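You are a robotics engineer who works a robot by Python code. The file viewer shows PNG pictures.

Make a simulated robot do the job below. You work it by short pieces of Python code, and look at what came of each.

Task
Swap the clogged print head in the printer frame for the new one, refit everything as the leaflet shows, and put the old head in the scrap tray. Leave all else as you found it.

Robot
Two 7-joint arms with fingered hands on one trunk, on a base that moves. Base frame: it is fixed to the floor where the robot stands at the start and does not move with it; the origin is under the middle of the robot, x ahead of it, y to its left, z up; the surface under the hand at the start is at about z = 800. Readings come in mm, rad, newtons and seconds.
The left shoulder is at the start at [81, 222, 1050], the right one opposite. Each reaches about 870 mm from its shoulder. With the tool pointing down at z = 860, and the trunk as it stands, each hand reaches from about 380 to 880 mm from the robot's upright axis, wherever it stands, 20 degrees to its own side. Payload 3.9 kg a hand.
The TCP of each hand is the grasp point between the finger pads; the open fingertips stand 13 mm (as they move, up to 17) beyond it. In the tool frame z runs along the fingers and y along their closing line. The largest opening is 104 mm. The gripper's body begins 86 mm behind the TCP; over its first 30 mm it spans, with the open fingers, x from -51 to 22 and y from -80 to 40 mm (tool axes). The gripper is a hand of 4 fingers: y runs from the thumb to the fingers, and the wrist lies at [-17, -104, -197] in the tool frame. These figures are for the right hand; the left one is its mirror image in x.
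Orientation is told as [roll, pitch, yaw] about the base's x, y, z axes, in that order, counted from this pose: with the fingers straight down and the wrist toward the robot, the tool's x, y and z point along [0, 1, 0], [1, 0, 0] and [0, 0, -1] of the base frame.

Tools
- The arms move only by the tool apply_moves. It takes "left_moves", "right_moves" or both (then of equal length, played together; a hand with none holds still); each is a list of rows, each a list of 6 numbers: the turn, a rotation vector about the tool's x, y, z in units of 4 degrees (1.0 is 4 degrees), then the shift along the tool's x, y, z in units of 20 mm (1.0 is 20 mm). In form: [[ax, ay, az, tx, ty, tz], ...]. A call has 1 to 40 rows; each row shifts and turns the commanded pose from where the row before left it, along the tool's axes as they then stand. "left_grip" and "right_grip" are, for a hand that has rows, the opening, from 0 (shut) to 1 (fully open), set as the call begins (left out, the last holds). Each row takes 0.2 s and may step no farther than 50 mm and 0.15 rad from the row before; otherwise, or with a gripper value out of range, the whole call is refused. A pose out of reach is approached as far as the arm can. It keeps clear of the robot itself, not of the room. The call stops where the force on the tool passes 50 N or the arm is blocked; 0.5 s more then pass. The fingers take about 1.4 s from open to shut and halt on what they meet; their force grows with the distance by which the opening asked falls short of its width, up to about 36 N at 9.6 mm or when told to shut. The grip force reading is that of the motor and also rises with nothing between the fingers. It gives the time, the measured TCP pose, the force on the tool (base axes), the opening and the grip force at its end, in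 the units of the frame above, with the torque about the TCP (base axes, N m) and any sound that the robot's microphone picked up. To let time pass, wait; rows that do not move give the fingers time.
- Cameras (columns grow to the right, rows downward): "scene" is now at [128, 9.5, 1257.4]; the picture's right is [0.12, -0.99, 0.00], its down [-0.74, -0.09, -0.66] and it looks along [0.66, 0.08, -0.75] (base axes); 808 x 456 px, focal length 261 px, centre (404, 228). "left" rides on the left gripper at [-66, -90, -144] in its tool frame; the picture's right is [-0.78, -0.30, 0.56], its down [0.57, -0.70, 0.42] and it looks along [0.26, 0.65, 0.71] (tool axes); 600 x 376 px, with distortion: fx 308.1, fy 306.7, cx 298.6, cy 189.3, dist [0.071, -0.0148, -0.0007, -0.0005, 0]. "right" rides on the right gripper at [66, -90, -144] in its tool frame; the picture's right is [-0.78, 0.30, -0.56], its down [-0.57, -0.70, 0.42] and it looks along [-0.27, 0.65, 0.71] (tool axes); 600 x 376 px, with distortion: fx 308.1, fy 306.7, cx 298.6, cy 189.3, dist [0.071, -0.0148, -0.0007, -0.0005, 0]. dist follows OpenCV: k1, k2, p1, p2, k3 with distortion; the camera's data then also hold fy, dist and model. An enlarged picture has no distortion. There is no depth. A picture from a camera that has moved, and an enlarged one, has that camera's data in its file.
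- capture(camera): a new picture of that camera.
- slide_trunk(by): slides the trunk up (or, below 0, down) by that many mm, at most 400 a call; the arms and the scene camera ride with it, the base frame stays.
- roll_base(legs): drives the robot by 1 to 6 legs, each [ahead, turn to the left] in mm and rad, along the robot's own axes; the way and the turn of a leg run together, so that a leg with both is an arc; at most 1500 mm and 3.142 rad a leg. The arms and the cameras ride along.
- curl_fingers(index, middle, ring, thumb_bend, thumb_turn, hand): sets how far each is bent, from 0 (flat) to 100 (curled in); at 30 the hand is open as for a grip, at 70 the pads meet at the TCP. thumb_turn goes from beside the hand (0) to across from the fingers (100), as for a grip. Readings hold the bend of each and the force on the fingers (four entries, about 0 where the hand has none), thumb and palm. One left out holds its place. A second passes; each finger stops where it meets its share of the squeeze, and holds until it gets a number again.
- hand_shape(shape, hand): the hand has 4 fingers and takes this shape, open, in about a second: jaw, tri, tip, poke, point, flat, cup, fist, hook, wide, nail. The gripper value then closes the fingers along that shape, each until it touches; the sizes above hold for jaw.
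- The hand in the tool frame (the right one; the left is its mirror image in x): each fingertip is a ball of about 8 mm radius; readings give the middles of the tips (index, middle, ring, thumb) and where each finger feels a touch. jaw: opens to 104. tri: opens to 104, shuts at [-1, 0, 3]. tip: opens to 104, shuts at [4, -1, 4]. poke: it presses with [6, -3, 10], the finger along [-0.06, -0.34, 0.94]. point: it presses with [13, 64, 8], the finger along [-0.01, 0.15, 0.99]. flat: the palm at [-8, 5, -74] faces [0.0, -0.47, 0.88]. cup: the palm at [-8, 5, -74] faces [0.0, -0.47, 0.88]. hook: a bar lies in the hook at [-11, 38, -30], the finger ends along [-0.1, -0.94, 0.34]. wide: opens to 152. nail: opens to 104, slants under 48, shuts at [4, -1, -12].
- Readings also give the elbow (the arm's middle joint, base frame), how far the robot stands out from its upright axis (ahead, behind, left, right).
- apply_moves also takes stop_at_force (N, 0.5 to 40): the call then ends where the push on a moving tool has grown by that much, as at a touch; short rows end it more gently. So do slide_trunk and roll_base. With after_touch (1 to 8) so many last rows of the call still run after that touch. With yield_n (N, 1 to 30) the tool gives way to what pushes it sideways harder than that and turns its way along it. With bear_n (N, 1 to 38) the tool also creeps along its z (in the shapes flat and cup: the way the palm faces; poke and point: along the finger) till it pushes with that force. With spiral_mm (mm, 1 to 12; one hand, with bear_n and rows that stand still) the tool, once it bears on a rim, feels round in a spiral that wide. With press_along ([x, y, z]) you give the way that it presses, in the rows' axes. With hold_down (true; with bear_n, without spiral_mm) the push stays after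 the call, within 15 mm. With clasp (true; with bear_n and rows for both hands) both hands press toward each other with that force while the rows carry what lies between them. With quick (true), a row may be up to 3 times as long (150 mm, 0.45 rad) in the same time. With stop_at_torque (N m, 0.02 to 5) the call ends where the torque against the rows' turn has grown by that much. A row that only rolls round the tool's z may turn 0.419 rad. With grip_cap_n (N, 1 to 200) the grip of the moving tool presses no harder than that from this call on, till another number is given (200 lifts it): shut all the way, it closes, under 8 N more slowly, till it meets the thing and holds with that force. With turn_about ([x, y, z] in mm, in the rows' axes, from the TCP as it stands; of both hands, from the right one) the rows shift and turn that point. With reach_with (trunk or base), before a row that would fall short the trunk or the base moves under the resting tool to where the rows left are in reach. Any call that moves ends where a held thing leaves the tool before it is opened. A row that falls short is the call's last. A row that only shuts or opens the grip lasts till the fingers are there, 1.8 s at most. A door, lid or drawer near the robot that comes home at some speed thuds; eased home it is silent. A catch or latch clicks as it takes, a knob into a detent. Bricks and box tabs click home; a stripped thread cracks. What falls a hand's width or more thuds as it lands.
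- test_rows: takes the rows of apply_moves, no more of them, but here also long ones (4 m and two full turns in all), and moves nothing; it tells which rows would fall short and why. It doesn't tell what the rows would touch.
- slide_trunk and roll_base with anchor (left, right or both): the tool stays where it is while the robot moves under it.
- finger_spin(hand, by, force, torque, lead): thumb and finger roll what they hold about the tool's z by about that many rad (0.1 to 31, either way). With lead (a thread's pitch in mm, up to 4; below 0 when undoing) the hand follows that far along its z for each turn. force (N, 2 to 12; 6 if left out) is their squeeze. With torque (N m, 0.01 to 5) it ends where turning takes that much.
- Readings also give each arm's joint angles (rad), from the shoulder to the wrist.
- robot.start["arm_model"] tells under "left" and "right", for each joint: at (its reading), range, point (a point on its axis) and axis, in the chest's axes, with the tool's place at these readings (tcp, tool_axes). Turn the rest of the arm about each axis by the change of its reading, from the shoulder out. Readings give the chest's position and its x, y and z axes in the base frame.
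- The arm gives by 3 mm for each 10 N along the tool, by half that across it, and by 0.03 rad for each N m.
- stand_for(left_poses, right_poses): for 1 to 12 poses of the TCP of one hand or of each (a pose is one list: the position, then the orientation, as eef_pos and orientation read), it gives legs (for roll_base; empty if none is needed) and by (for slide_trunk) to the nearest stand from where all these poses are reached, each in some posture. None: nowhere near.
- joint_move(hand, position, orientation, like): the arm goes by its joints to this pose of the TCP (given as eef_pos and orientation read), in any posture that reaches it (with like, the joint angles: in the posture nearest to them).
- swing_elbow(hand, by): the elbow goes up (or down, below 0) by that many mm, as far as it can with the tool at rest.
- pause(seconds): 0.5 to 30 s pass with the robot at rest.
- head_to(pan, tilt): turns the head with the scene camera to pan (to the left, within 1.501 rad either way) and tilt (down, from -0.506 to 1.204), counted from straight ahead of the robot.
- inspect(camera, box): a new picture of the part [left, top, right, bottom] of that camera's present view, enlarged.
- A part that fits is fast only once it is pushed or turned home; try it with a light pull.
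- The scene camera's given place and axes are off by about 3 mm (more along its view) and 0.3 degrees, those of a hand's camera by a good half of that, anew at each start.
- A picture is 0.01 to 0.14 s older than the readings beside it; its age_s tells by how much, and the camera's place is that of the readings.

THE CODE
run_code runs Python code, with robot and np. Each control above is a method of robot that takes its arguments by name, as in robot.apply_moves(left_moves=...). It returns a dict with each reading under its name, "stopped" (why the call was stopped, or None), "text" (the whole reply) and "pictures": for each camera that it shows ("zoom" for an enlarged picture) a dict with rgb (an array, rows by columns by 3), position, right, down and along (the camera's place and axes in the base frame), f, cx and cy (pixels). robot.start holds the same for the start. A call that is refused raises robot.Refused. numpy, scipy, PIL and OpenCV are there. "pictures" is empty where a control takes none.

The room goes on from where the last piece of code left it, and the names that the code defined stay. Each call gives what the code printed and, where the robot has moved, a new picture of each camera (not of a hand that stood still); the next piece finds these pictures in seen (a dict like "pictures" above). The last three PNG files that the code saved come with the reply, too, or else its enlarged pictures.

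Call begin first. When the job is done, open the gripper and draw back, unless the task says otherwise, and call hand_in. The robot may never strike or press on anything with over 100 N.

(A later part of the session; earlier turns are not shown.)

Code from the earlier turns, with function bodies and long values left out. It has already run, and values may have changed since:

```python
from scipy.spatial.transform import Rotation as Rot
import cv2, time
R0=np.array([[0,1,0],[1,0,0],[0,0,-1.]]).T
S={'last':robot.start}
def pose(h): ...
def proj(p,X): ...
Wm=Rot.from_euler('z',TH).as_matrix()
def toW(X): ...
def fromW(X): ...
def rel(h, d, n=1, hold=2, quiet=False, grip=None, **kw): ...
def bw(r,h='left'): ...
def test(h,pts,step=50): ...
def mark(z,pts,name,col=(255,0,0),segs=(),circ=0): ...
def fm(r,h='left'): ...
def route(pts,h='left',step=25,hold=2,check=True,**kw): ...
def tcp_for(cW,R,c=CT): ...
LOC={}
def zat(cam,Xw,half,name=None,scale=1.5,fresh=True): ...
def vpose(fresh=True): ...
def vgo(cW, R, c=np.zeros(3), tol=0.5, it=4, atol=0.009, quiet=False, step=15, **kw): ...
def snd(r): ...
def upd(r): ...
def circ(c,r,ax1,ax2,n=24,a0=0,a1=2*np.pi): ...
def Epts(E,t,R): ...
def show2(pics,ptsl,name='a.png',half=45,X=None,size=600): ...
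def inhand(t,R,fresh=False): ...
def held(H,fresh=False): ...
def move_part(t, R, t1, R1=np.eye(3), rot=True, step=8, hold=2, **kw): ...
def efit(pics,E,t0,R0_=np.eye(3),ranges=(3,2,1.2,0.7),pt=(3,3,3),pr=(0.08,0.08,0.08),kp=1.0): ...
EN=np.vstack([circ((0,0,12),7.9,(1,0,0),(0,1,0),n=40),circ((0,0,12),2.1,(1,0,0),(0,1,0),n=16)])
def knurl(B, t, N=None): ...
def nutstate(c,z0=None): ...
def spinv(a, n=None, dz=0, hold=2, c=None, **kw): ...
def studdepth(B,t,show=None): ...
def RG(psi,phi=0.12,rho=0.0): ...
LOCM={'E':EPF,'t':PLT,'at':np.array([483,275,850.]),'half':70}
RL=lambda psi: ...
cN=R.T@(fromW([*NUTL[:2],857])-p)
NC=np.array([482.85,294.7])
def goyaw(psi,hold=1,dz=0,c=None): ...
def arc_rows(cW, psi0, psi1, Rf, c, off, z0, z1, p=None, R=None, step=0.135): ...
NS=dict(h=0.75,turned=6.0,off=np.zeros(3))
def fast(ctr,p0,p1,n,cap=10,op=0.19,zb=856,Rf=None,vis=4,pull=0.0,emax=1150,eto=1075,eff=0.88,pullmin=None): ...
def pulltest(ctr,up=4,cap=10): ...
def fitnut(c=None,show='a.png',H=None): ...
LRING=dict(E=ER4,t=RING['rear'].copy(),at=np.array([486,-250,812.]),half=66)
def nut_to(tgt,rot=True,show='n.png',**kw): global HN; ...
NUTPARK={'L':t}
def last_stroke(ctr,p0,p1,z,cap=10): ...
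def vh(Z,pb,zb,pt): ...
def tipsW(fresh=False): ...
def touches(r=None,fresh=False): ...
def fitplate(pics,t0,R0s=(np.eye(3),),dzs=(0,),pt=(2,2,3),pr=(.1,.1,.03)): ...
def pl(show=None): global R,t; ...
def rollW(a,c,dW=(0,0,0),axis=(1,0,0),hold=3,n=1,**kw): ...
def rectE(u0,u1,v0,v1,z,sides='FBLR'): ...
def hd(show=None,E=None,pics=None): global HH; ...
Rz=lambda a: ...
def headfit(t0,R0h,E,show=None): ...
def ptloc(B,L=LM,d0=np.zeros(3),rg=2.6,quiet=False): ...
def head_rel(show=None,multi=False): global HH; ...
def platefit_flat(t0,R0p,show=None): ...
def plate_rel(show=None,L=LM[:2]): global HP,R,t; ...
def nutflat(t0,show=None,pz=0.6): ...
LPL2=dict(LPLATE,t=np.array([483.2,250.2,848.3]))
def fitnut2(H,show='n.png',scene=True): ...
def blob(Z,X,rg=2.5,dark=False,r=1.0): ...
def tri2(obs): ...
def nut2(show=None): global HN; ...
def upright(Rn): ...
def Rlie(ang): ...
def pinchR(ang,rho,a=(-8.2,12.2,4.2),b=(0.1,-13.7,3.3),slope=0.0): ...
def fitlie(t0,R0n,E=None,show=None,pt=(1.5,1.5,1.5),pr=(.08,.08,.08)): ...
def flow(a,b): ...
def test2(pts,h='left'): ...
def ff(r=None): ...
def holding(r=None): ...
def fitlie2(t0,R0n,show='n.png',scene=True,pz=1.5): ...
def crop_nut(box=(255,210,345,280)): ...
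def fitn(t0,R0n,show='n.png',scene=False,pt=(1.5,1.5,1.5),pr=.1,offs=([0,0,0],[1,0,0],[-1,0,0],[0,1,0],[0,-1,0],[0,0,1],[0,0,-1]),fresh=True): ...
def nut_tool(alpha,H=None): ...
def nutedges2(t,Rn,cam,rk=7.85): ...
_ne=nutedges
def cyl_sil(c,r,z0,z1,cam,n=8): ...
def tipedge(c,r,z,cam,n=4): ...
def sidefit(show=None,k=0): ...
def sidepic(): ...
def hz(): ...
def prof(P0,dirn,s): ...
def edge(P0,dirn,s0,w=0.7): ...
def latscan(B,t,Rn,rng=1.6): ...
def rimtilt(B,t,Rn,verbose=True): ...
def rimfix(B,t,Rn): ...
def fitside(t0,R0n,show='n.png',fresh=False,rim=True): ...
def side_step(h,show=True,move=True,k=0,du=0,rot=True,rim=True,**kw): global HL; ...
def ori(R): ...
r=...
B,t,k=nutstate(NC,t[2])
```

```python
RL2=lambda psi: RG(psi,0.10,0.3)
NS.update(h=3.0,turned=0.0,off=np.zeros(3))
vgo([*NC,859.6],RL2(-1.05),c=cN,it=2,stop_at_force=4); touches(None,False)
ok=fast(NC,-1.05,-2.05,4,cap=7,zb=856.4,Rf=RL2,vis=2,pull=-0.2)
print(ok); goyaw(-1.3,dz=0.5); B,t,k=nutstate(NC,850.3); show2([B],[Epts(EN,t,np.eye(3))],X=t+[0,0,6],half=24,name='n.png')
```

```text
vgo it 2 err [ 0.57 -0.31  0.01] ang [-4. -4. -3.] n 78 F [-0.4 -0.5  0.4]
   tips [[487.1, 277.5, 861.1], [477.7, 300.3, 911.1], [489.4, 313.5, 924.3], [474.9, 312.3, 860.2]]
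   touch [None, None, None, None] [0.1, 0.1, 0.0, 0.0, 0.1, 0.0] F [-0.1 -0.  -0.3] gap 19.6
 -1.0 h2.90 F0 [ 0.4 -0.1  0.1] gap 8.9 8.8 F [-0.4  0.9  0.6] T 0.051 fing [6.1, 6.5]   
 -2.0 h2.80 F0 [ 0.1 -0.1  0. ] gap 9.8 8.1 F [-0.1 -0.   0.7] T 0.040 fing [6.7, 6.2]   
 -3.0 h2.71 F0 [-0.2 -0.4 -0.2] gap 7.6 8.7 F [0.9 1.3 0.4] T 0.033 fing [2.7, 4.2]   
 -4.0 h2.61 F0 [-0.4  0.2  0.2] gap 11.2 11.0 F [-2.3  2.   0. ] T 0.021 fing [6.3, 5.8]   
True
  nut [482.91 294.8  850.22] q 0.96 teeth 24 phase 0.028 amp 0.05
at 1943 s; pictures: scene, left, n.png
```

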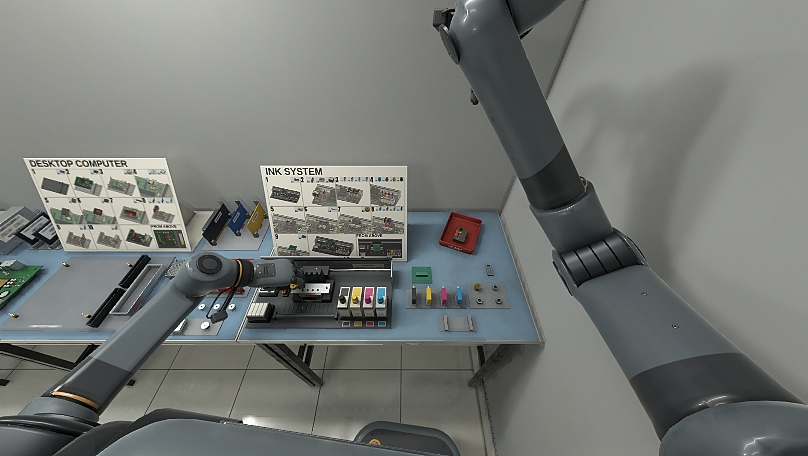

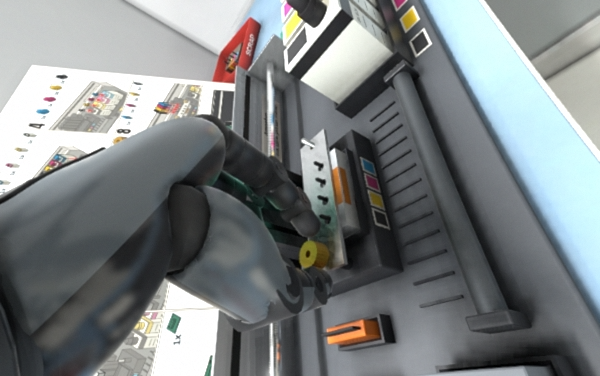

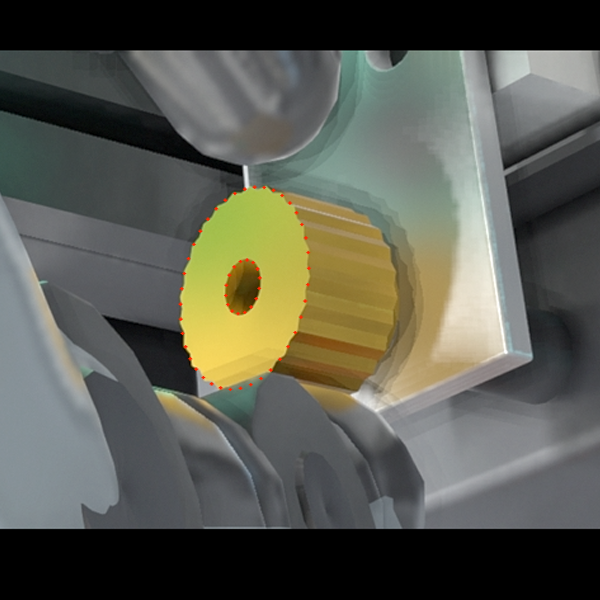

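```python
RL3=lambda psi: RG(psi,0.14,0.3)
ok=fast(NC,-1.05,-2.05,12,cap=9,zb=856.3,Rf=RL3,vis=3,pull=0.0)
print(ok)
if ok is True:
    goyaw(-1.3,dz=0.5); B,t,k=nutstate(NC,849.0); show2([B],[Epts(EN,t,np.eye(3))],X=t+[0,0,6],half=24,name='n.png')
```

```text
-5.0 h2.51 F0 [-0.  -0.2  0.4] gap 11.4 11.7 F [-1.5  3.7  0. ] T -0.005 fing [7.3, 9.6]   
 -6.0 h2.41 F0 [ 0.5 -0.1  0.1] gap 10.1 9.4 F [-2.   4.3 -0.1] T 0.035 fing [7.2, 9.6]   
 -7.0 h2.31 F0 [ 0.2 -0.1 -0.5] gap 10.9 9.2 F [-3.8  4.1  0.1] T 0.024 fing [6.7, 8.4]   
 -8.0 h2.22 F0 [ 0.2  0.2 -0.3] gap 8.4 8.7 F [-2.7  0.3 -0. ] T 0.008 fing [10.5, 7.7]   
 -9.0 h2.12 F0 [ 0.5  0.7 -0.4] gap 11.9 13.0 F [-2.9  2.2  0. ] T 0.021 fing [7.7, 7.1]   
-10.0 h2.02 F0 [ 0.1 -0.1  0.2] gap 13.1 11.4 F [-1.6  2.3  0.3] T -0.028 fing [7.0, 7.2]   
-11.0 h1.92 F0 [0.  0.4 0.6] gap 11.7 11.0 F [-0.6  3.1  0.3] T 0.034 fing [6.8, 8.3]   
-12.0 h1.82 F0 [0.3 0.1 0.1] gap 11.2 11.4 F [-0.7  3.   0.7] T 0.014 fing [7.8, 9.0]   
-13.0 h1.73 F0 [ 0.   0.2 -0.2] gap 12.8 13.2 F [-0.2  3.5 -0.2] T 0.015 fing [6.9, 8.6]   
-14.0 h1.63 F0 [-0.2 -0.1  0.3] gap 10.8 10.9 F [-0.9  1.3 -0.1] T -0.029 fing [3.5, 3.8]   
-15.0 h1.53 F0 [ 0.3 -0.1 -0. ] gap 13.2 10.5 F [-2.3  0.8  0.1] T 0.020 fing [8.8, 7.6]   
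-16.0 h1.43 F0 [0.1 0.  0.8] gap 11.3 10.1 F [0.  0.6 0.8] T 0.011 fing [3.8, 3.2]   
True
  nut [482.84 294.64 849.06] q 0.95 teeth 24 phase 0.157 amp 0.06
at 2038 s; pictures: scene, n.png
```

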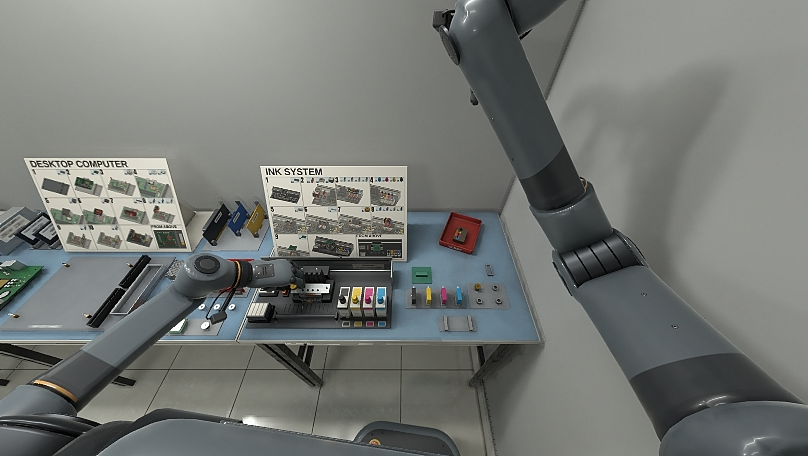

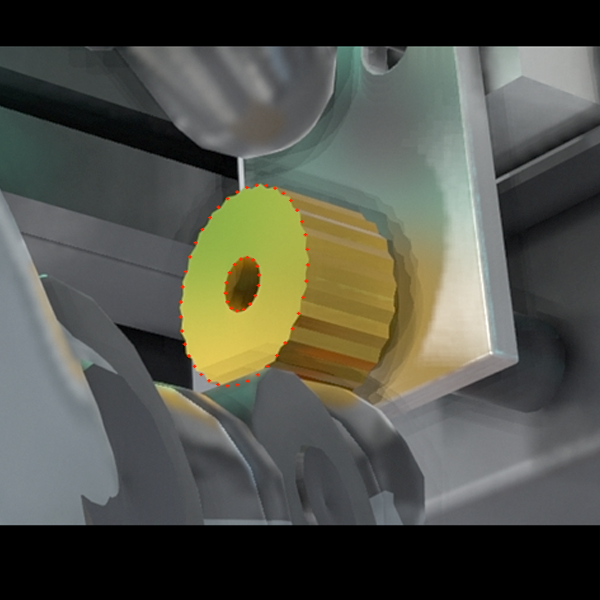

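```python
ok=fast(NC,-1.05,-2.05,11,cap=9,zb=856.2,Rf=RL,vis=3,pull=0.0)
print(ok)
if ok is True:
    goyaw(-1.3,dz=0.5); B,t,k=nutstate(NC,848.0); studdepth(B,t,show='s.png'); show2([B],[Epts(EN,t,np.eye(3))],X=t+[0,0,6],half=24,name='n.png')
```

```text
-17.0 h1.33 F0 [-0.7 -0.1  1. ] gap 10.8 11.3 F [-0.1  0.5  0.4] T 0.031 fing [6.0, 4.0]   
-18.0 h1.24 F0 [ 0.  -0.4  1.2] gap 15.5 12.5 F [-0.3  0.9  1.2] T 0.031 fing [4.4, 3.4]   
-19.0 h1.14 F0 [0.7 0.1 0.5] gap 10.2 10.2 F [-2.8 -0.4  0.7] T 0.018 fing [10.8, 7.0]   
-20.0 h1.04 F0 [-0.4 -0.   1.2] gap 11.1 10.6 F [ 0.7 -0.7  0.8] T 0.029 fing [9.1, 7.5]   
-21.0 h0.94 F0 [0.2 0.1 0.5] gap 7.6 8.5 F [-5.3  1.7  1.2] T 0.020 fing [11.9, 7.4]   
-22.0 h0.84 F0 [0.  0.9 0.4] gap 8.7 10.6 F [-3.5  2.9  0.9] T -0.007 fing [10.4, 8.7]   
-23.0 h0.75 F0 [-0.4  0.1  0.2] gap 9.3 7.8 F [ 0.  -0.1  0.3] T -0.000 fing [7.2, 6.2]   
-24.0 h0.65 F0 [0.5 0.1 0.1] gap 8.8 8.7 F [-1.6  2.6  1.3] T 0.023 fing [9.4, 9.7] sw  
-25.0 h0.55 F0 [0.4 0.2 0.2] gap 9.0 8.8 F [ 0.3 -0.4  3. ] T 0.029 fing [12.9, 8.3]   
-26.0 h0.45 F0 [-0.3 -0.2 -0.3] gap 8.8 8.0 F [-1.   0.9  0.3] T -0.019 fing [4.4, 4.0]   
-27.0 h0.35 F0 [-0.5  0.3  2.7] gap 10.3 10.1 F [-1.2  4.5  3.6] T 0.037 fing [12.2, 10.4]   
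True
  nut [483.03 294.98 848.04] q 0.98 teeth 24 phase 0.095 amp 0.06
  stud depth 0.96 contrast 112
at 2133 s; pictures: scene, s.png, n.png
```

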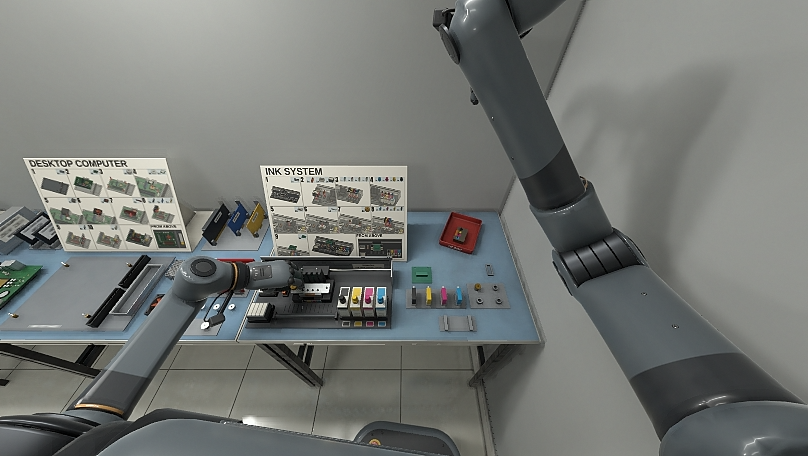

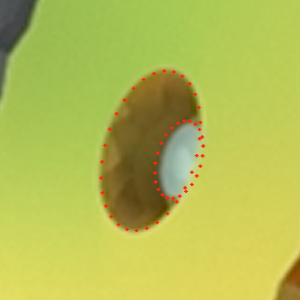

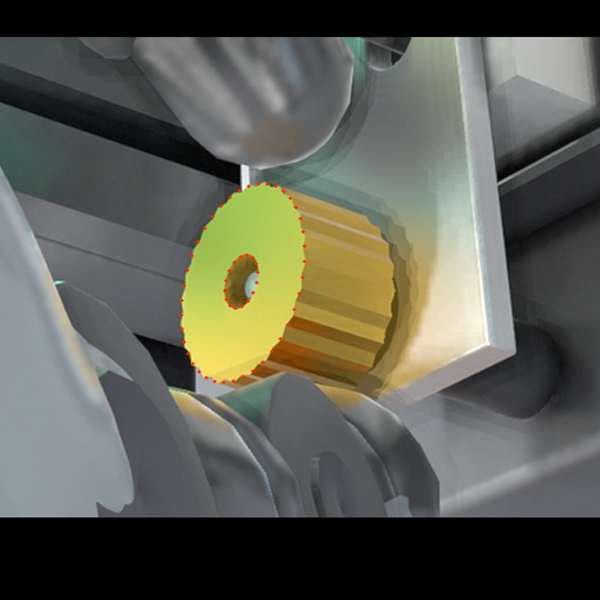

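```python
def tstroke(ctr,p0,p1,z,cap=10,Rf=RL,parts=2,op=0.19):
    goyaw(p0,dz=0.3); vgo([*ctr,z],Rf(p0),c=cN,it=2,tol=0.6,quiet=True,stop_at_force=6)
    Tz=lambda r:(toW(r['left_wrist_torque'])-np.cross(toW(pose('left')[1]@cN)/1000,fm(r)))[2]
    T0=np.mean([Tz(upd(robot.pause(seconds=0.5))) for i in range(2)])
    r=upd(robot.apply_moves(left_moves=[[0]*6]*4,left_grip=0.0,grip_cap_n=cap)); out=['T0 %.3f closed %.3f gap %s'%(T0,Tz(r),r['left_finger_gap'])]; Ts=[]
    for i in range(parts):
        r=spinv((p1-p0)/parts,c=cN,hold=3); Ts.append(Tz(r)); out.append('| T %.3f F %s f %s %s%s'%(Ts[-1],fm(r).round(1),ff(r),r['stopped'] or '',snd(r) or ''))
        if r['stopped'] or snd(r) or np.linalg.norm(fm(r))>12: break
    r=upd(robot.apply_moves(left_moves=[[0]*6]*1,left_grip=op)); print(*out); return np.array(Ts)
for i in range(7):
    Ts=tstroke(NC,-1.05,-2.05,857.1)
    if Ts.max()>0.09: break
goyaw(-1.3,dz=0.5); B,t,k=nutstate(NC,847.7); studdepth(B,t,show='s.png')
```

```text
T0 -0.041 closed 0.031 gap 13.8 | T -0.037 F [-1.5  1.3  0.5] f (5.3, 5.3, 14.1)  | T 0.035 F [-1.1  3.3  0.4] f (7.2, 8.6, 14.0) 
T0 -0.015 closed -0.010 gap 10.4 | T 0.063 F [0.1 1.8 3.4] f (11.1, 10.1, 9.9)  | T 0.013 F [-0.6  2.2  2.1] f (10.0, 10.2, 10.2) 
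T0 0.005 closed 0.011 gap 14.0 | T 0.074 F [-3.2  1.9 -0.1] f (7.4, 9.4, 13.1)  | T 0.044 F [-2.4  3.4  0.8] f (7.8, 9.8, 13.8) 
T0 0.001 closed 0.049 gap 10.8 | T 0.070 F [-1.1 -0.2  2.5] f (11.0, 8.7, 10.8)  | T 0.040 F [-3.4  1.   1.3] f (9.6, 7.6, 12.2) 
T0 -0.011 closed 0.039 gap 12.5 | T 0.082 F [-3.3  0.5  0.9] f (8.6, 9.1, 11.5)  | T 0.060 F [-3.9  1.5  3. ] f (10.1, 7.8, 10.6) 
T0 -0.010 closed -0.021 gap 13.3 | T 0.053 F [-2.9  1.3  0.3] f (6.9, 9.2, 11.1)  | T 0.034 F [-3.2  3.5  0.2] f (6.3, 8.3, 10.6) 
T0 -0.000 closed 0.031 gap 14.0 | T 0.034 F [-4.2  1.4  0.3] f (7.4, 10.0, 13.3)  | T 0.021 F [-3.6  1.8  0.2] f (6.8, 8.3, 14.3) 
  nut [483.05 295.07 848.45] q 0.88 teeth 24 phase 0.250 amp 0.05
  stud depth 0.88 contrast 138
at 2207 s; pictures: scene, s.png
```

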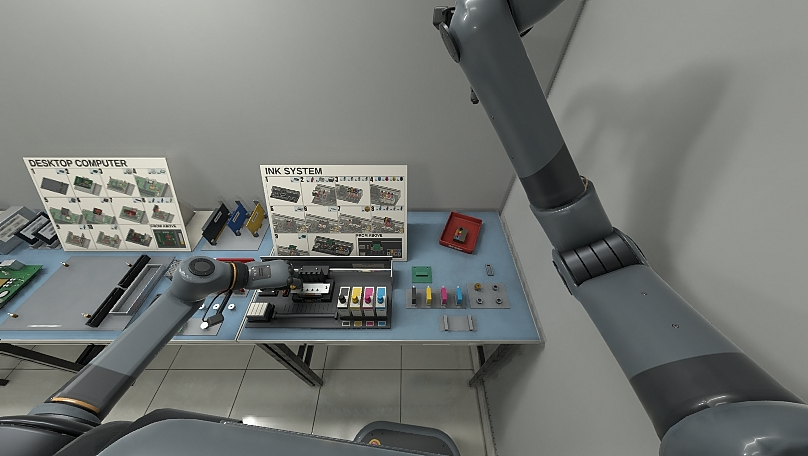

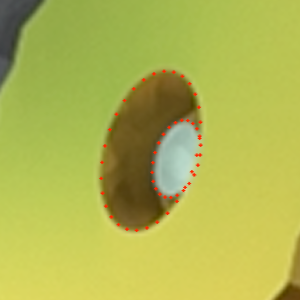

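```python
def phase(ctr,psi,zc=847.9,z=862):
    goyaw(psi,dz=0.5); B=zat('left',[*ctr,859],22)
    t,R,q=max([efit([B],EN,[ctr[0]+a,ctr[1]+b,zc],pt=(2,2,0.01),pr=(.001,.001,.001),ranges=(1.2,0.8,0.5)) for a,b in ((0,0),(1,0),(-1,0),(0,1),(0,-1))],key=lambda o:o[2])
    k=knurl(B,t,24); d=studdepth(B,t); print('  phase %.3f amp %.2f q %.2f'%(k[1],k[2],q)); return k[1]
phase(NC,-1.3)
for cap in (12,16):
    Ts=tstroke(NC,-1.15,-1.85,856.6,cap=cap,parts=3); phase(NC,-1.3)
```

```text
stud depth 0.89 contrast 157
  phase 0.248 amp 0.04 q 0.88
T0 0.024 closed -0.040 gap 14.3 | T 0.034 F [-2.9  1.3  0.3] f (9.0, 11.1, 13.3)  | T 0.086 F [-3.7  2.8  1.1] f (9.0, 12.0, 13.3)  | T 0.048 F [-6.   5.   1.1] f (8.7, 10.8, 13.3) 
  stud depth 0.87 contrast 150
  phase 0.182 amp 0.06 q 0.98
T0 0.001 closed 0.022 gap 14.2 | T 0.037 F [-4.1  2.9  0.8] f (14.0, 15.2, 14.1)  | T 0.118 F [-4.2  4.1  1. ] f (12.5, 15.4, 13.5)  | T 0.081 F [-8.   7.3  1.2] f (11.0, 13.7, 12.0) 
  stud depth 0.87 contrast 165
  phase 0.119 amp 0.03 q 0.89
at 2231 s; pictures: scene, 3643_zoom.png, 3653_zoom.png, 3654_zoom.png
```

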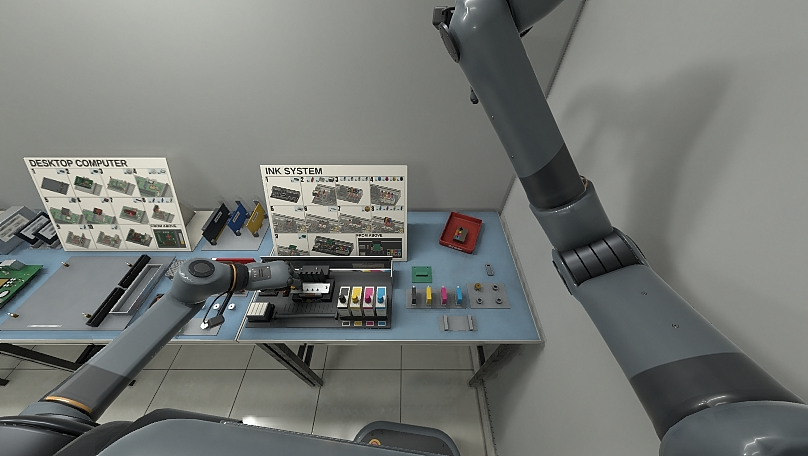

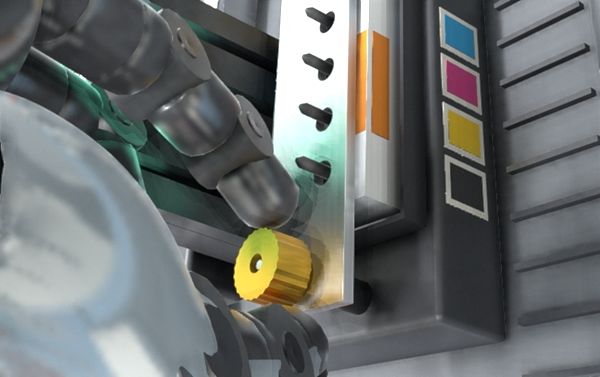

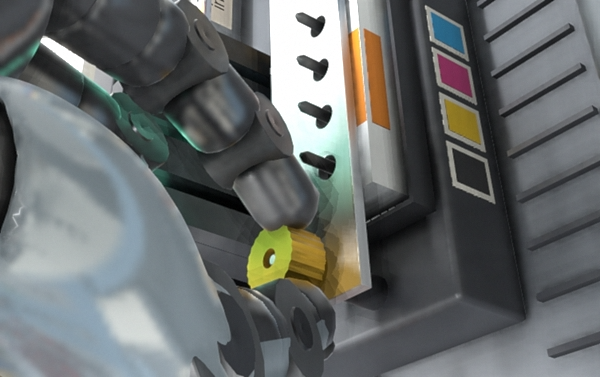

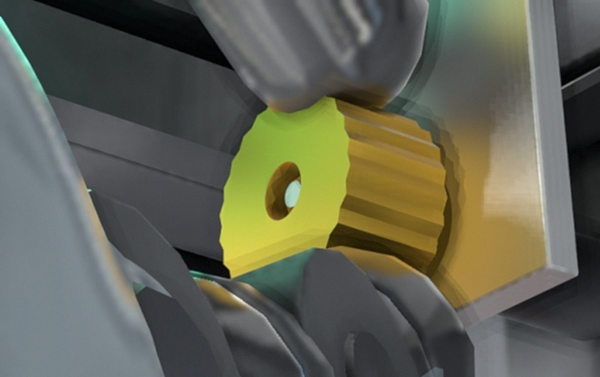

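```python
for cap in (22,22):
    Ts=tstroke(NC,-1.15,-1.7,856.3,cap=cap,parts=3); phase(NC,-1.3)
```

```text
T0 -0.038 closed -0.026 gap 14.4 | T 0.046 F [-7.8  0.5  0.3] f (17.5, 18.4, 14.1)  | T 0.036 F [-7.5  1.8  0.5] f (16.7, 18.7, 13.6)  | T 0.125 F [-7.5  2.6  1.2] f (17.6, 19.9, 13.2) 
  stud depth 0.88 contrast 155
  phase 0.079 amp 0.07 q 0.98
T0 -0.017 closed 0.009 gap 15.5 | T 0.042 F [-1.   0.7  4.8] f (13.9, 10.7, 12.3)  | T 0.118 F [-6.2  2.9  3.8] f (20.3, 19.8, 11.0)  | T 0.149 F [-7.   4.5  4.5] f (22.0, 20.8, 10.4) 
  stud depth 0.88 contrast 141
  phase 0.242 amp 0.08 q 0.98
at 2260 s; pictures: scene, 3684_zoom.png, 3694_zoom.png, 3695_zoom.png
```

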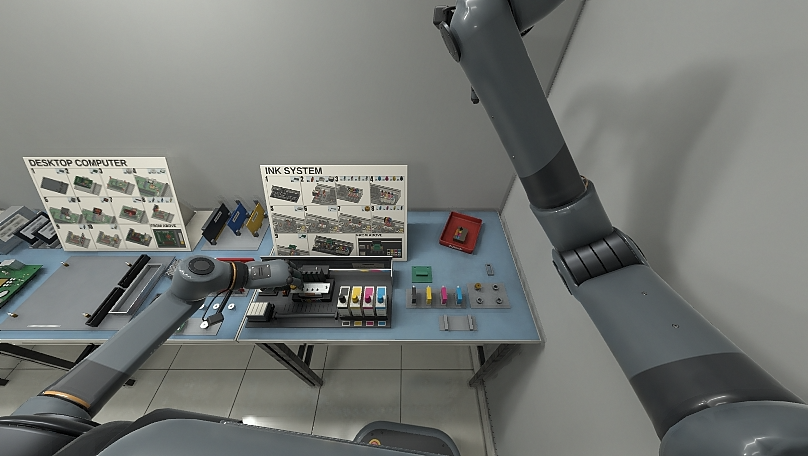

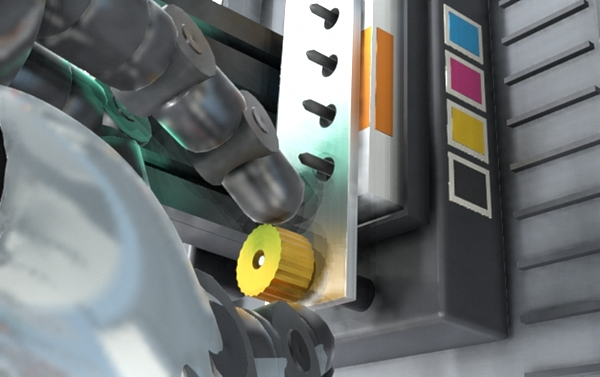

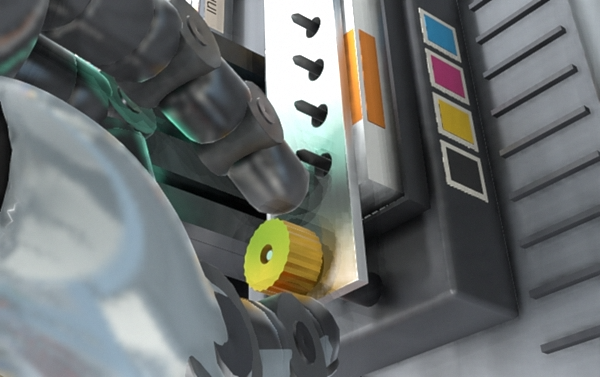

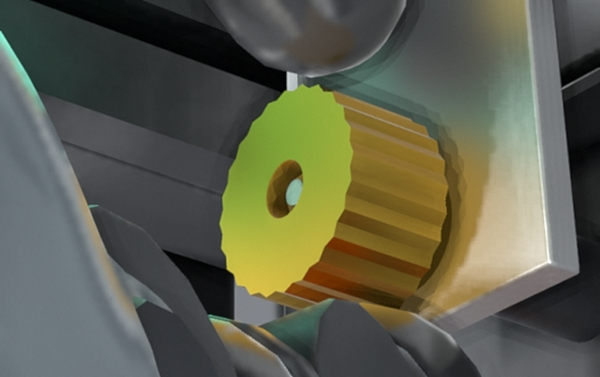

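```python
r=rel('left',[0,0,30],n=3,hold=0,quiet=True); r=rel('left',[-5,0,50],n=3,hold=0,quiet=True)
print({k:(v if k!='E' else v.shape) for k,v in LRING.items()}); LOCM.update(LRING)
tL,RnL=NUTPARK['L']
def tiltof(Rn): 
    a=Rn[:,2]; v=np.cross([0,0,1.],a); return Rot.from_rotvec(v/np.linalg.norm(v)*np.arccos(a[2])).as_matrix()
Rk=Wm@tiltof(RnL)@Wm.T@RL2(-1.0)
P1=[(np.array([480,60,950.]),RL2(-1.0)),(np.array([495,-100,930.]),RL2(-1.0)),(np.array([500,-215,890.]),Rk),(tcp_for(tL+RnL[:,2]*45,Rk,cN),Rk)]
print(test2(P1+[(tcp_for(tL+RnL[:,2]*8,Rk,cN),Rk),(np.array([500,-215,890.]),Rk),(np.array([495,-100,930.]),RL2(-1.0)),(np.array([480,200,950.]),RL2(-1.0)),(np.array([480,200,940.]),RL2(-0.3)),(np.array([483,205,860.]),RL2(-0.3)),(np.array([483,205,860.]),RL2(0.55))]))
r=route(P1)
```

```text
{'E': (240, 6), 't': array([ 507.7, -224.9,  812.7]), 'at': array([ 486., -250.,  812.]), 'half': 66}
every row is in reach
left fingertips at the last pose, as now bent (base frame): [[473.0, 266.0, 855.0], [450.0, 252.0, 906.0], [437.0, 262.0, 919.0], [440.0, 249.0, 855.0]]
l t2269.3 W [ 496.  -228.5  861. ] o(mrad) [  554.  -168. -1032.] F [ 0.4 -0.7 -0.4] gap 21.5 gF 0.0   
  elbow [313.2, 207.2, 1118.6] [0.941, 0.182, -1.663, 1.384, -0.134, -1.038, 1.049]
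at 2269 s; pictures: scene, left
```

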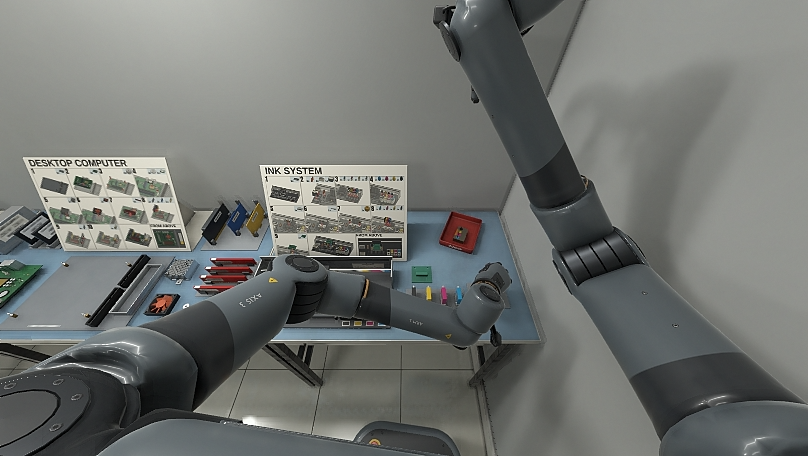

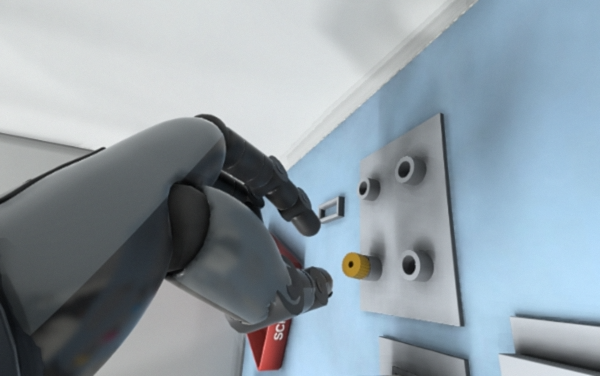

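```python
nutedges=_ne
upd(robot.apply_moves(left_moves=[[0]*6]*3,left_grip=0.22))
t,Rn,q=fitn(tL,RnL,show='n1.png',pt=(1,1,1),pr=0.05)
vgo(tL+RnL[:,2]*22,Rk,c=cN,it=2,stop_at_force=4)
t,Rn,q=fitn(tL,RnL,show='n2.png',pt=(1,1,1),pr=0.05); print(LOC['left'].get('q'),LOC['left'].get('d'))
touches(None)
```

```text
nut [ 507.3 -224.8  812.4] axis [-0.24 -0.08  0.97] q 0.99 shift [-0.8  0.1  0.3] n -85
vgo it 2 err [ 0.26 -0.13 -0.09] ang [ 3. -0. -0.] n -82 F [-0.2  0.6 -0.5]
  nut [ 507.3 -224.7  812.4] axis [-0.25 -0.08  0.97] q 0.97 shift [-0.9  0.2  0.3] n -82
0.8208333333333333 [-0.71 -0.28 -1.62]
   tips [[508.4, -244.8, 834.1], [483.7, -223.6, 881.9], [491.0, -212.6, 898.6], [493.5, -208.6, 833.3]]
   touch [None, None, None, None] [0.0, 0.0, 0.0, 0.1, 0.0, 0.1] F [-0.   0.1  0.2] gap 23.3
at 2272 s; pictures: scene, left, n1.png, n2.png
```

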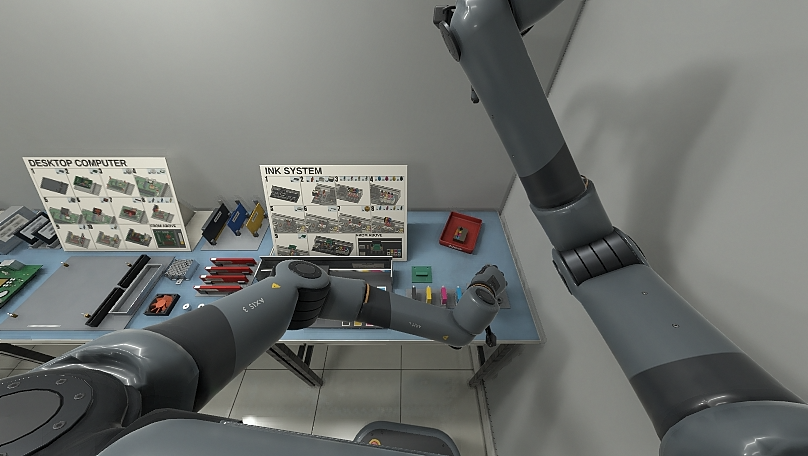

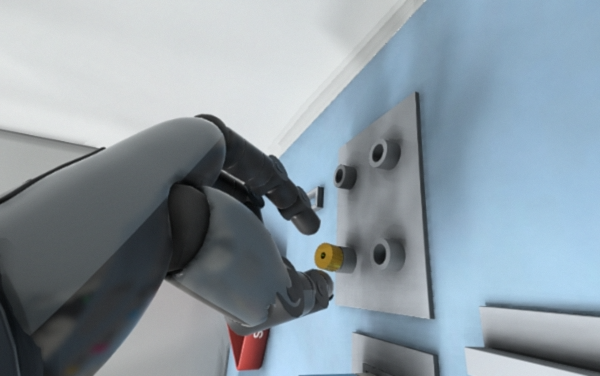

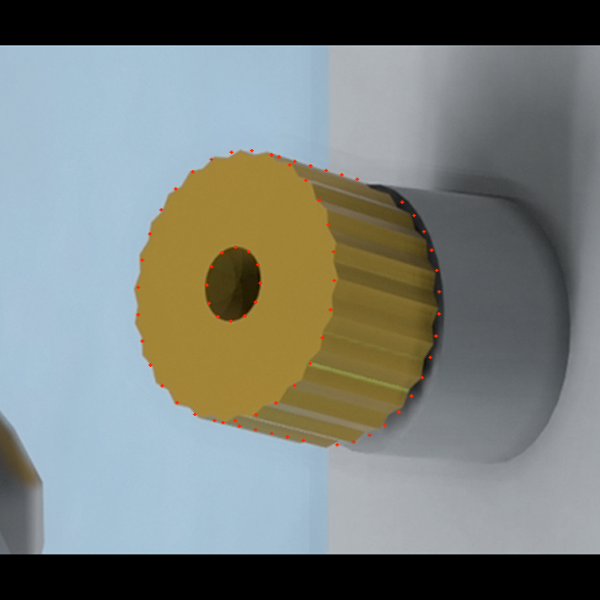

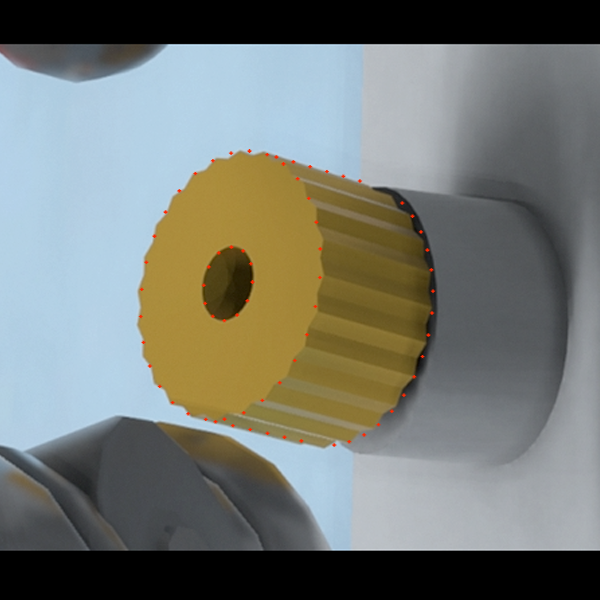

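```python
tL,RnL=t.copy(),Rn.copy()
vgo(tL+RnL[:,2]*7.6,Rk,c=cN,it=3,stop_at_force=3); touches(None)
tp=tipsW(); print('tips in nut frame',((tp[[0,3]]-tL)@RnL).round(1))
t,Rn,q=fitn(tL,RnL,show=None,pt=(1,1,1),pr=0.05)
r=upd(robot.apply_moves(left_moves=[[0]*6]*5,left_grip=0.0,grip_cap_n=7)); touches(r,True)
t,Rn,q=fitn(tL,RnL,show='n1.png',pt=(0.7,0.7,0.7),pr=0.08,fresh=False); HN=inhand(t,Rn)
r=rel('left',RnL[:,2]*4,n=2,hold=3,quiet=True); touches(r,True)
t,Rn,q=fitn(*held(HN),show='n2.png',pt=(0.7,0.7,0.7),pr=0.08,fresh=False); HN=inhand(t,Rn); print(HN)
```

```text
vgo it 3 err [0.02 0.07 0.23] ang [ 1. -1.  1.] n -80 F [-0.3 -1.3 -0.1]
   tips [[511.3, -243.7, 820.1], [486.7, -222.5, 868.0], [494.0, -211.5, 884.7], [496.4, -207.4, 819.4]]
   touch [None, None, None, None] [0.1, 0.0, 0.1, 0.0, 0.0, 0.0] F [-0.2 -0.1  0.3] gap 23.3
tips in nut frame [[  5.8 -18.4   7.9]
 [ -8.7  18.    8.1]]
  nut [ 506.4 -224.6  812.7] axis [-0.24 -0.08  0.97] q 0.99 shift [-0.8  0.1  0.3] n -80
   tips [[508.7, -238.3, 818.5], [483.5, -225.0, 875.3], [491.4, -214.2, 891.2], [499.1, -211.9, 820.6]]
   touch [[508.6, -233.1, 818.7], None, None, [502.5, -218.0, 820.9]] [3.4, 0.0, 0.0, 0.0, 2.6, 0.1] F [ 0.  -0.6  0.2] gap 9.7
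  nut [ 507.4 -223.8  812.8] axis [-0.25 -0.09  0.96] q 0.67 shift [0.2 1.  0.4] n -82
   tips [[507.0, -237.8, 823.3], [483.2, -224.2, 878.5], [491.1, -214.1, 894.6], [500.2, -211.1, 824.9]]
   touch [[506.7, -232.4, 823.0], None, None, [503.8, -217.6, 824.2]] [3.5, 0.0, 0.0, 0.1, 3.2, 0.1] F [-0.   0.2 -0.1] gap 10.0
  nut [ 506.8 -223.   816.6] axis [-0.24 -0.11  0.96] q 0.83 shift [0.1 0.8 0.1] n -86
(array([-3.8 , -2.92, 11.44]), array([[ 0.79,  0.54,  0.28],
       [ 0.53, -0.84,  0.14],
       [ 0.31,  0.04, -0.95]]))
at 2279 s; pictures: scene, left, n1.png, n2.png
```

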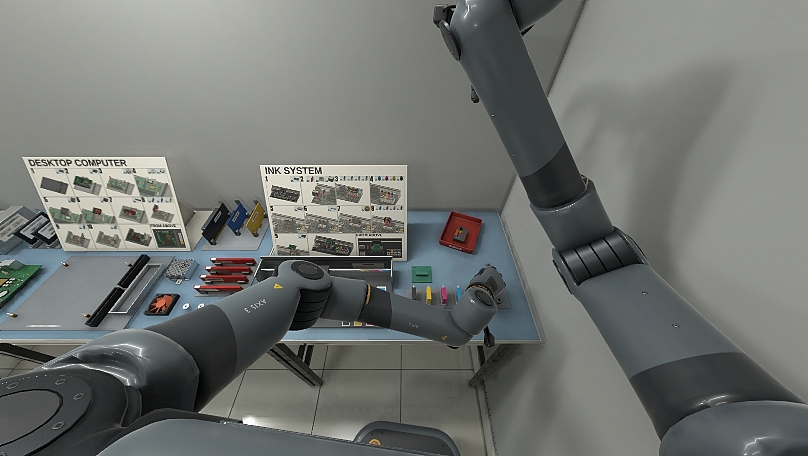

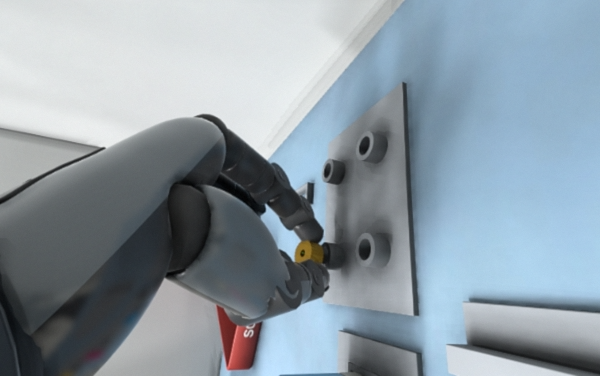

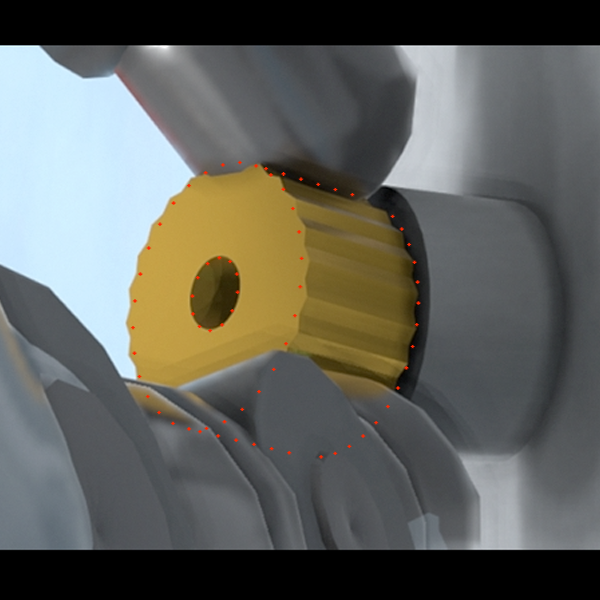

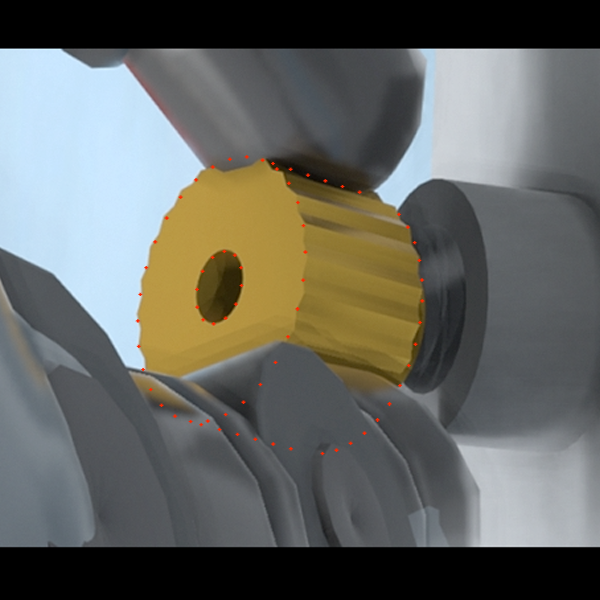

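```python
a_=crop_nut((270,215,360,285)); r=upd(robot.pause(seconds=4)); b_=crop_nut((270,215,360,285)); print(ff()); flow(a_,b_)
t,Rn,q=fitn(*held(HN,True),show=None,pt=(0.5,0.5,0.5),pr=0.08,fresh=False,offs=([0,0,0],)); HN=inhand(t,Rn)
def Rhand(psi,H):
    # hand orientation near RL2(psi) in which the held nut stands upright
    R=RL2(psi); a=Wm.T@R@H[1][:,2]; return Wm@Rot.from_rotvec(np.cross(a,[0,0,1.])).as_matrix()@Wm.T@R
print(Rot.from_matrix(Wm.T@Rhand(-0.1,HN)@R0.T).as_euler('xyz'))
if holding():
    r=rel('left',[-4,0,20],n=3,hold=0,quiet=True); print(ff())
if holding():
    LOCM.update(LPL2)
    r=route([(np.array([500,-215,890.]),Rhand(-1.0,HN)),(np.array([490,-100,935.]),Rhand(-0.8,HN)),(np.array([480,100,950.]),Rhand(-0.4,HN)),(np.array([480,200,940.]),Rhand(-0.1,HN))]); print(ff())
```

```text
(3.8, 3.6, 9.0)
10337 254.0 200.8 192.0
9630 254.6 194.9 193.0
  nut [ 506.7 -223.2  816.6] axis [-0.24 -0.13  0.96] q 0.76 shift [ 0.  -0.1  0. ] n -87
[ 0.28 -0.15 -0.1 ]
(3.8, 3.5, 9.0)
l t2288.7 W [483.4 200.4 939.9] o(mrad) [ 276. -150. -103.] F [-0.1 -0.4  1.5] gap 6.7 gF 2.9   
  elbow [162.9, 496.0, 1237.4] [0.501, 1.41, -1.314, 2.36, -0.058, -1.255, 1.534]
(2.8, 2.7, 6.7)
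at 2289 s; pictures: scene, left, 3744_zoom.png, 3746_zoom.png, 3747_zoom.png
```

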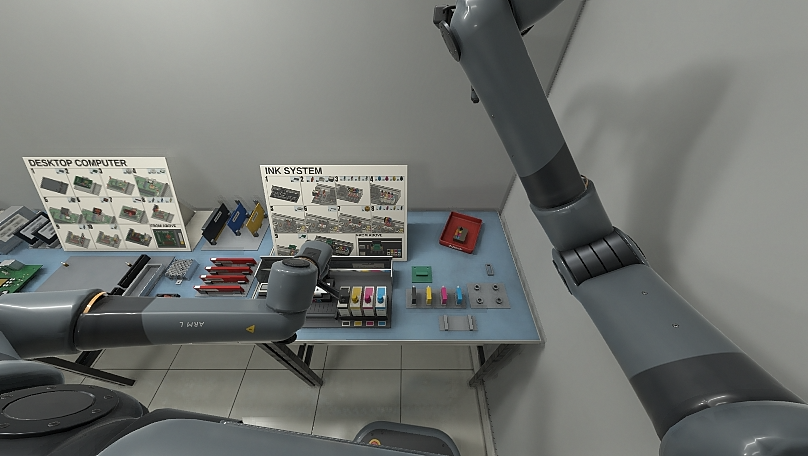

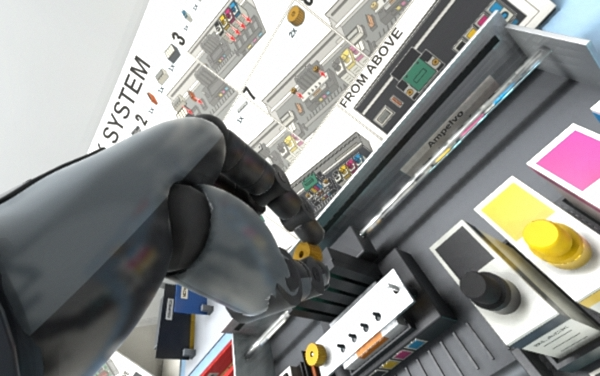

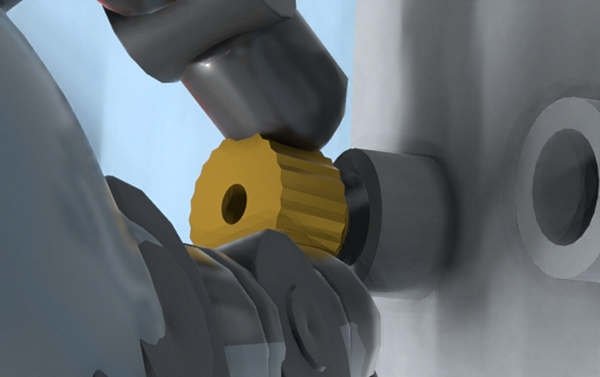

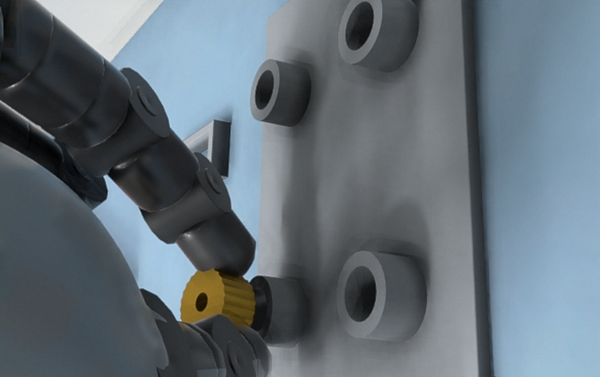

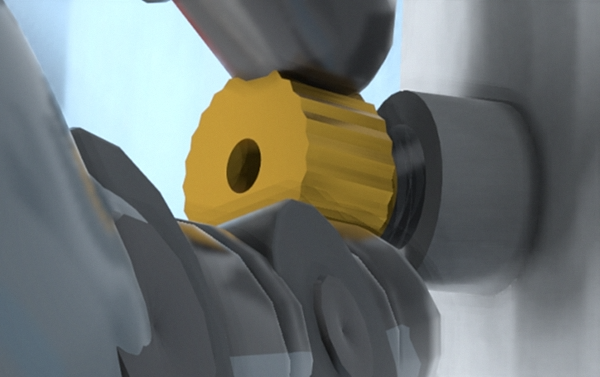

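```python
r=S['last']; print(r['left_fingertips'],r['left_touch'],r['left_bend'])
t0,R0n=held(HN,True)
t,Rn,q=fitn(t0,R0n,show='n.png',pt=(1,1,1),pr=0.15,fresh=False); print(inhand(t,Rn),HN)
```

```text
[[-7.9, 10.1, 5.0], [11.2, -3.5, -53.3], [30.3, -5.1, -61.0], [0.6, -13.6, 3.2]] [[-4.0, 5.3, 5.1], None, None, [1.1, -7.8, 4.0]] [67.0, 98.0, 100.0, 67.0, 100.0]
  nut [482.  200.  927.8] axis [-0.01  0.07  1.  ] q 0.69 shift [0.  0.3 0.3] n 384
(array([-3.43, -2.82, 11.23]), array([[ 0.78,  0.53,  0.33],
       [ 0.52, -0.84,  0.13],
       [ 0.35,  0.07, -0.93]])) (array([-3.82, -2.84, 11.4 ]), array([[ 0.79,  0.55,  0.27],
       [ 0.53, -0.84,  0.15],
       [ 0.31,  0.02, -0.95]]))
at 2289 s; pictures: n.png
```

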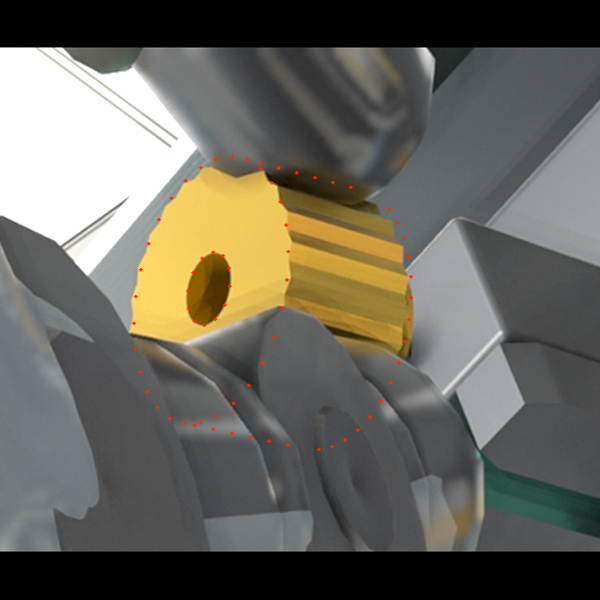

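```python
def yellowmask(B):
    im=np.asarray(B['rgb'],float); return ((im[...,0]-im[...,2])/(im.sum(2)+30)>0.16)
def fitvis(t0,R0n,show='n.png',fresh=False,hold_depth=True,pr=0.12):
    c=t0+R0n@[0,0,6]; B=zat('left',c,22,fresh=fresh); cam=toW(B['position']); D=np.linalg.norm(c-cam)
    d=R0n.T@(cam-t0); az=np.arctan2(d[1],d[0]); X,Y=[1,0,0],[0,1,0]
    E=np.vstack([circ([0,0,12],7.85,X,Y,48),circ([0,0,3],7.85,X,Y,22,az-1.3,az+1.3),circ([0,0,12],2.15,X,Y,20)])
    p,Rt=vpose(False); ft=np.array(S['last']['left_fingertips']); t,Rn=t0,R0n
    M=cv2.dilate(yellowmask(B).astype('uint8'),np.ones((5,5),'uint8'))
    for it in range(2):
        inner=E[:,:3]*[0.86,0.86,1]+np.where(E[:,2:3]<5,[0,0,1.2],[0,0,0]); uv=proj(B,fromW(inner@Rn.T+t)).round().astype(int); uv2=proj(B,fromW(Epts(E,t,Rn))).round().astype(int)
        cl=lambda u:(np.clip(u[:,1],0,M.shape[0]-1),np.clip(u[:,0],0,M.shape[1]-1))
        ok=(M[cl(uv)]>0)&(M[cl(uv2)]>0)
        t,Rn,q=efit([B],E[ok],t,Rn,pt=(1,1,1),pr=(pr,)*3,ranges=(1.0,0.6,0.4))
    if hold_depth:
        c1=t+Rn@[0,0,6]; t=t+(c1-cam)*(D/np.linalg.norm(c1-cam)-1)
    print('  nut',t.round(1),'axis',Rn[:,2].round(3),'q %.2f'%q,'pts',ok.sum(),'shift',(t-t0).round(1),'n',LOC['left']['n'],ff())
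    if show: show2([B],[Epts(E[ok],t,Rn)],X=c,half=18,name=show)
    return t,Rn,q
t,Rn,q=fitvis(t,Rn,show='n1.png'); HN=inhand(t,Rn)
STR=np.array([483.0,204.85,859.2])
r=move_part(t,Rn,STR+[0,0,14],upright(Rn),step=18,hold=2); print(ff(),r['stopped'],fm(r))
t,Rn,q=fitvis(*held(HN,True),show='n2.png'); HN=inhand(t,Rn); print(r['left_fingertips'],r['left_touch'])
B=zat('left',STR+[0,0,6],30,fresh=False); B['scale']=1.7; mark(B,[STR,t,t+Rn[:,2]*12],'b.png')
```

```text
nut [481.9 200.3 927.8] axis [-0.01  0.05  1.  ] q 1.00 pts 49 shift [-0.1  0.2  0. ] n 384 (2.8, 2.7, 6.7)
(2.7, 2.6, 6.7) None [-0.27 -0.18 -0.35]
  nut [482.5 205.1 873.8] axis [ 0.01 -0.01  1.  ] q 0.98 pts 50 shift [-0.1  0.1  0. ] n 337 (2.7, 2.6, 6.7)
[[-7.9, 10.1, 5.0], [11.2, -3.5, -53.3], [30.3, -5.1, -61.0], [0.6, -13.6, 3.2]] [[-3.9, 5.7, 5.7], None, None, [0.7, -6.6, 3.8]]
at 2290 s; pictures: scene, left, n1.png, n2.png, b.png
```

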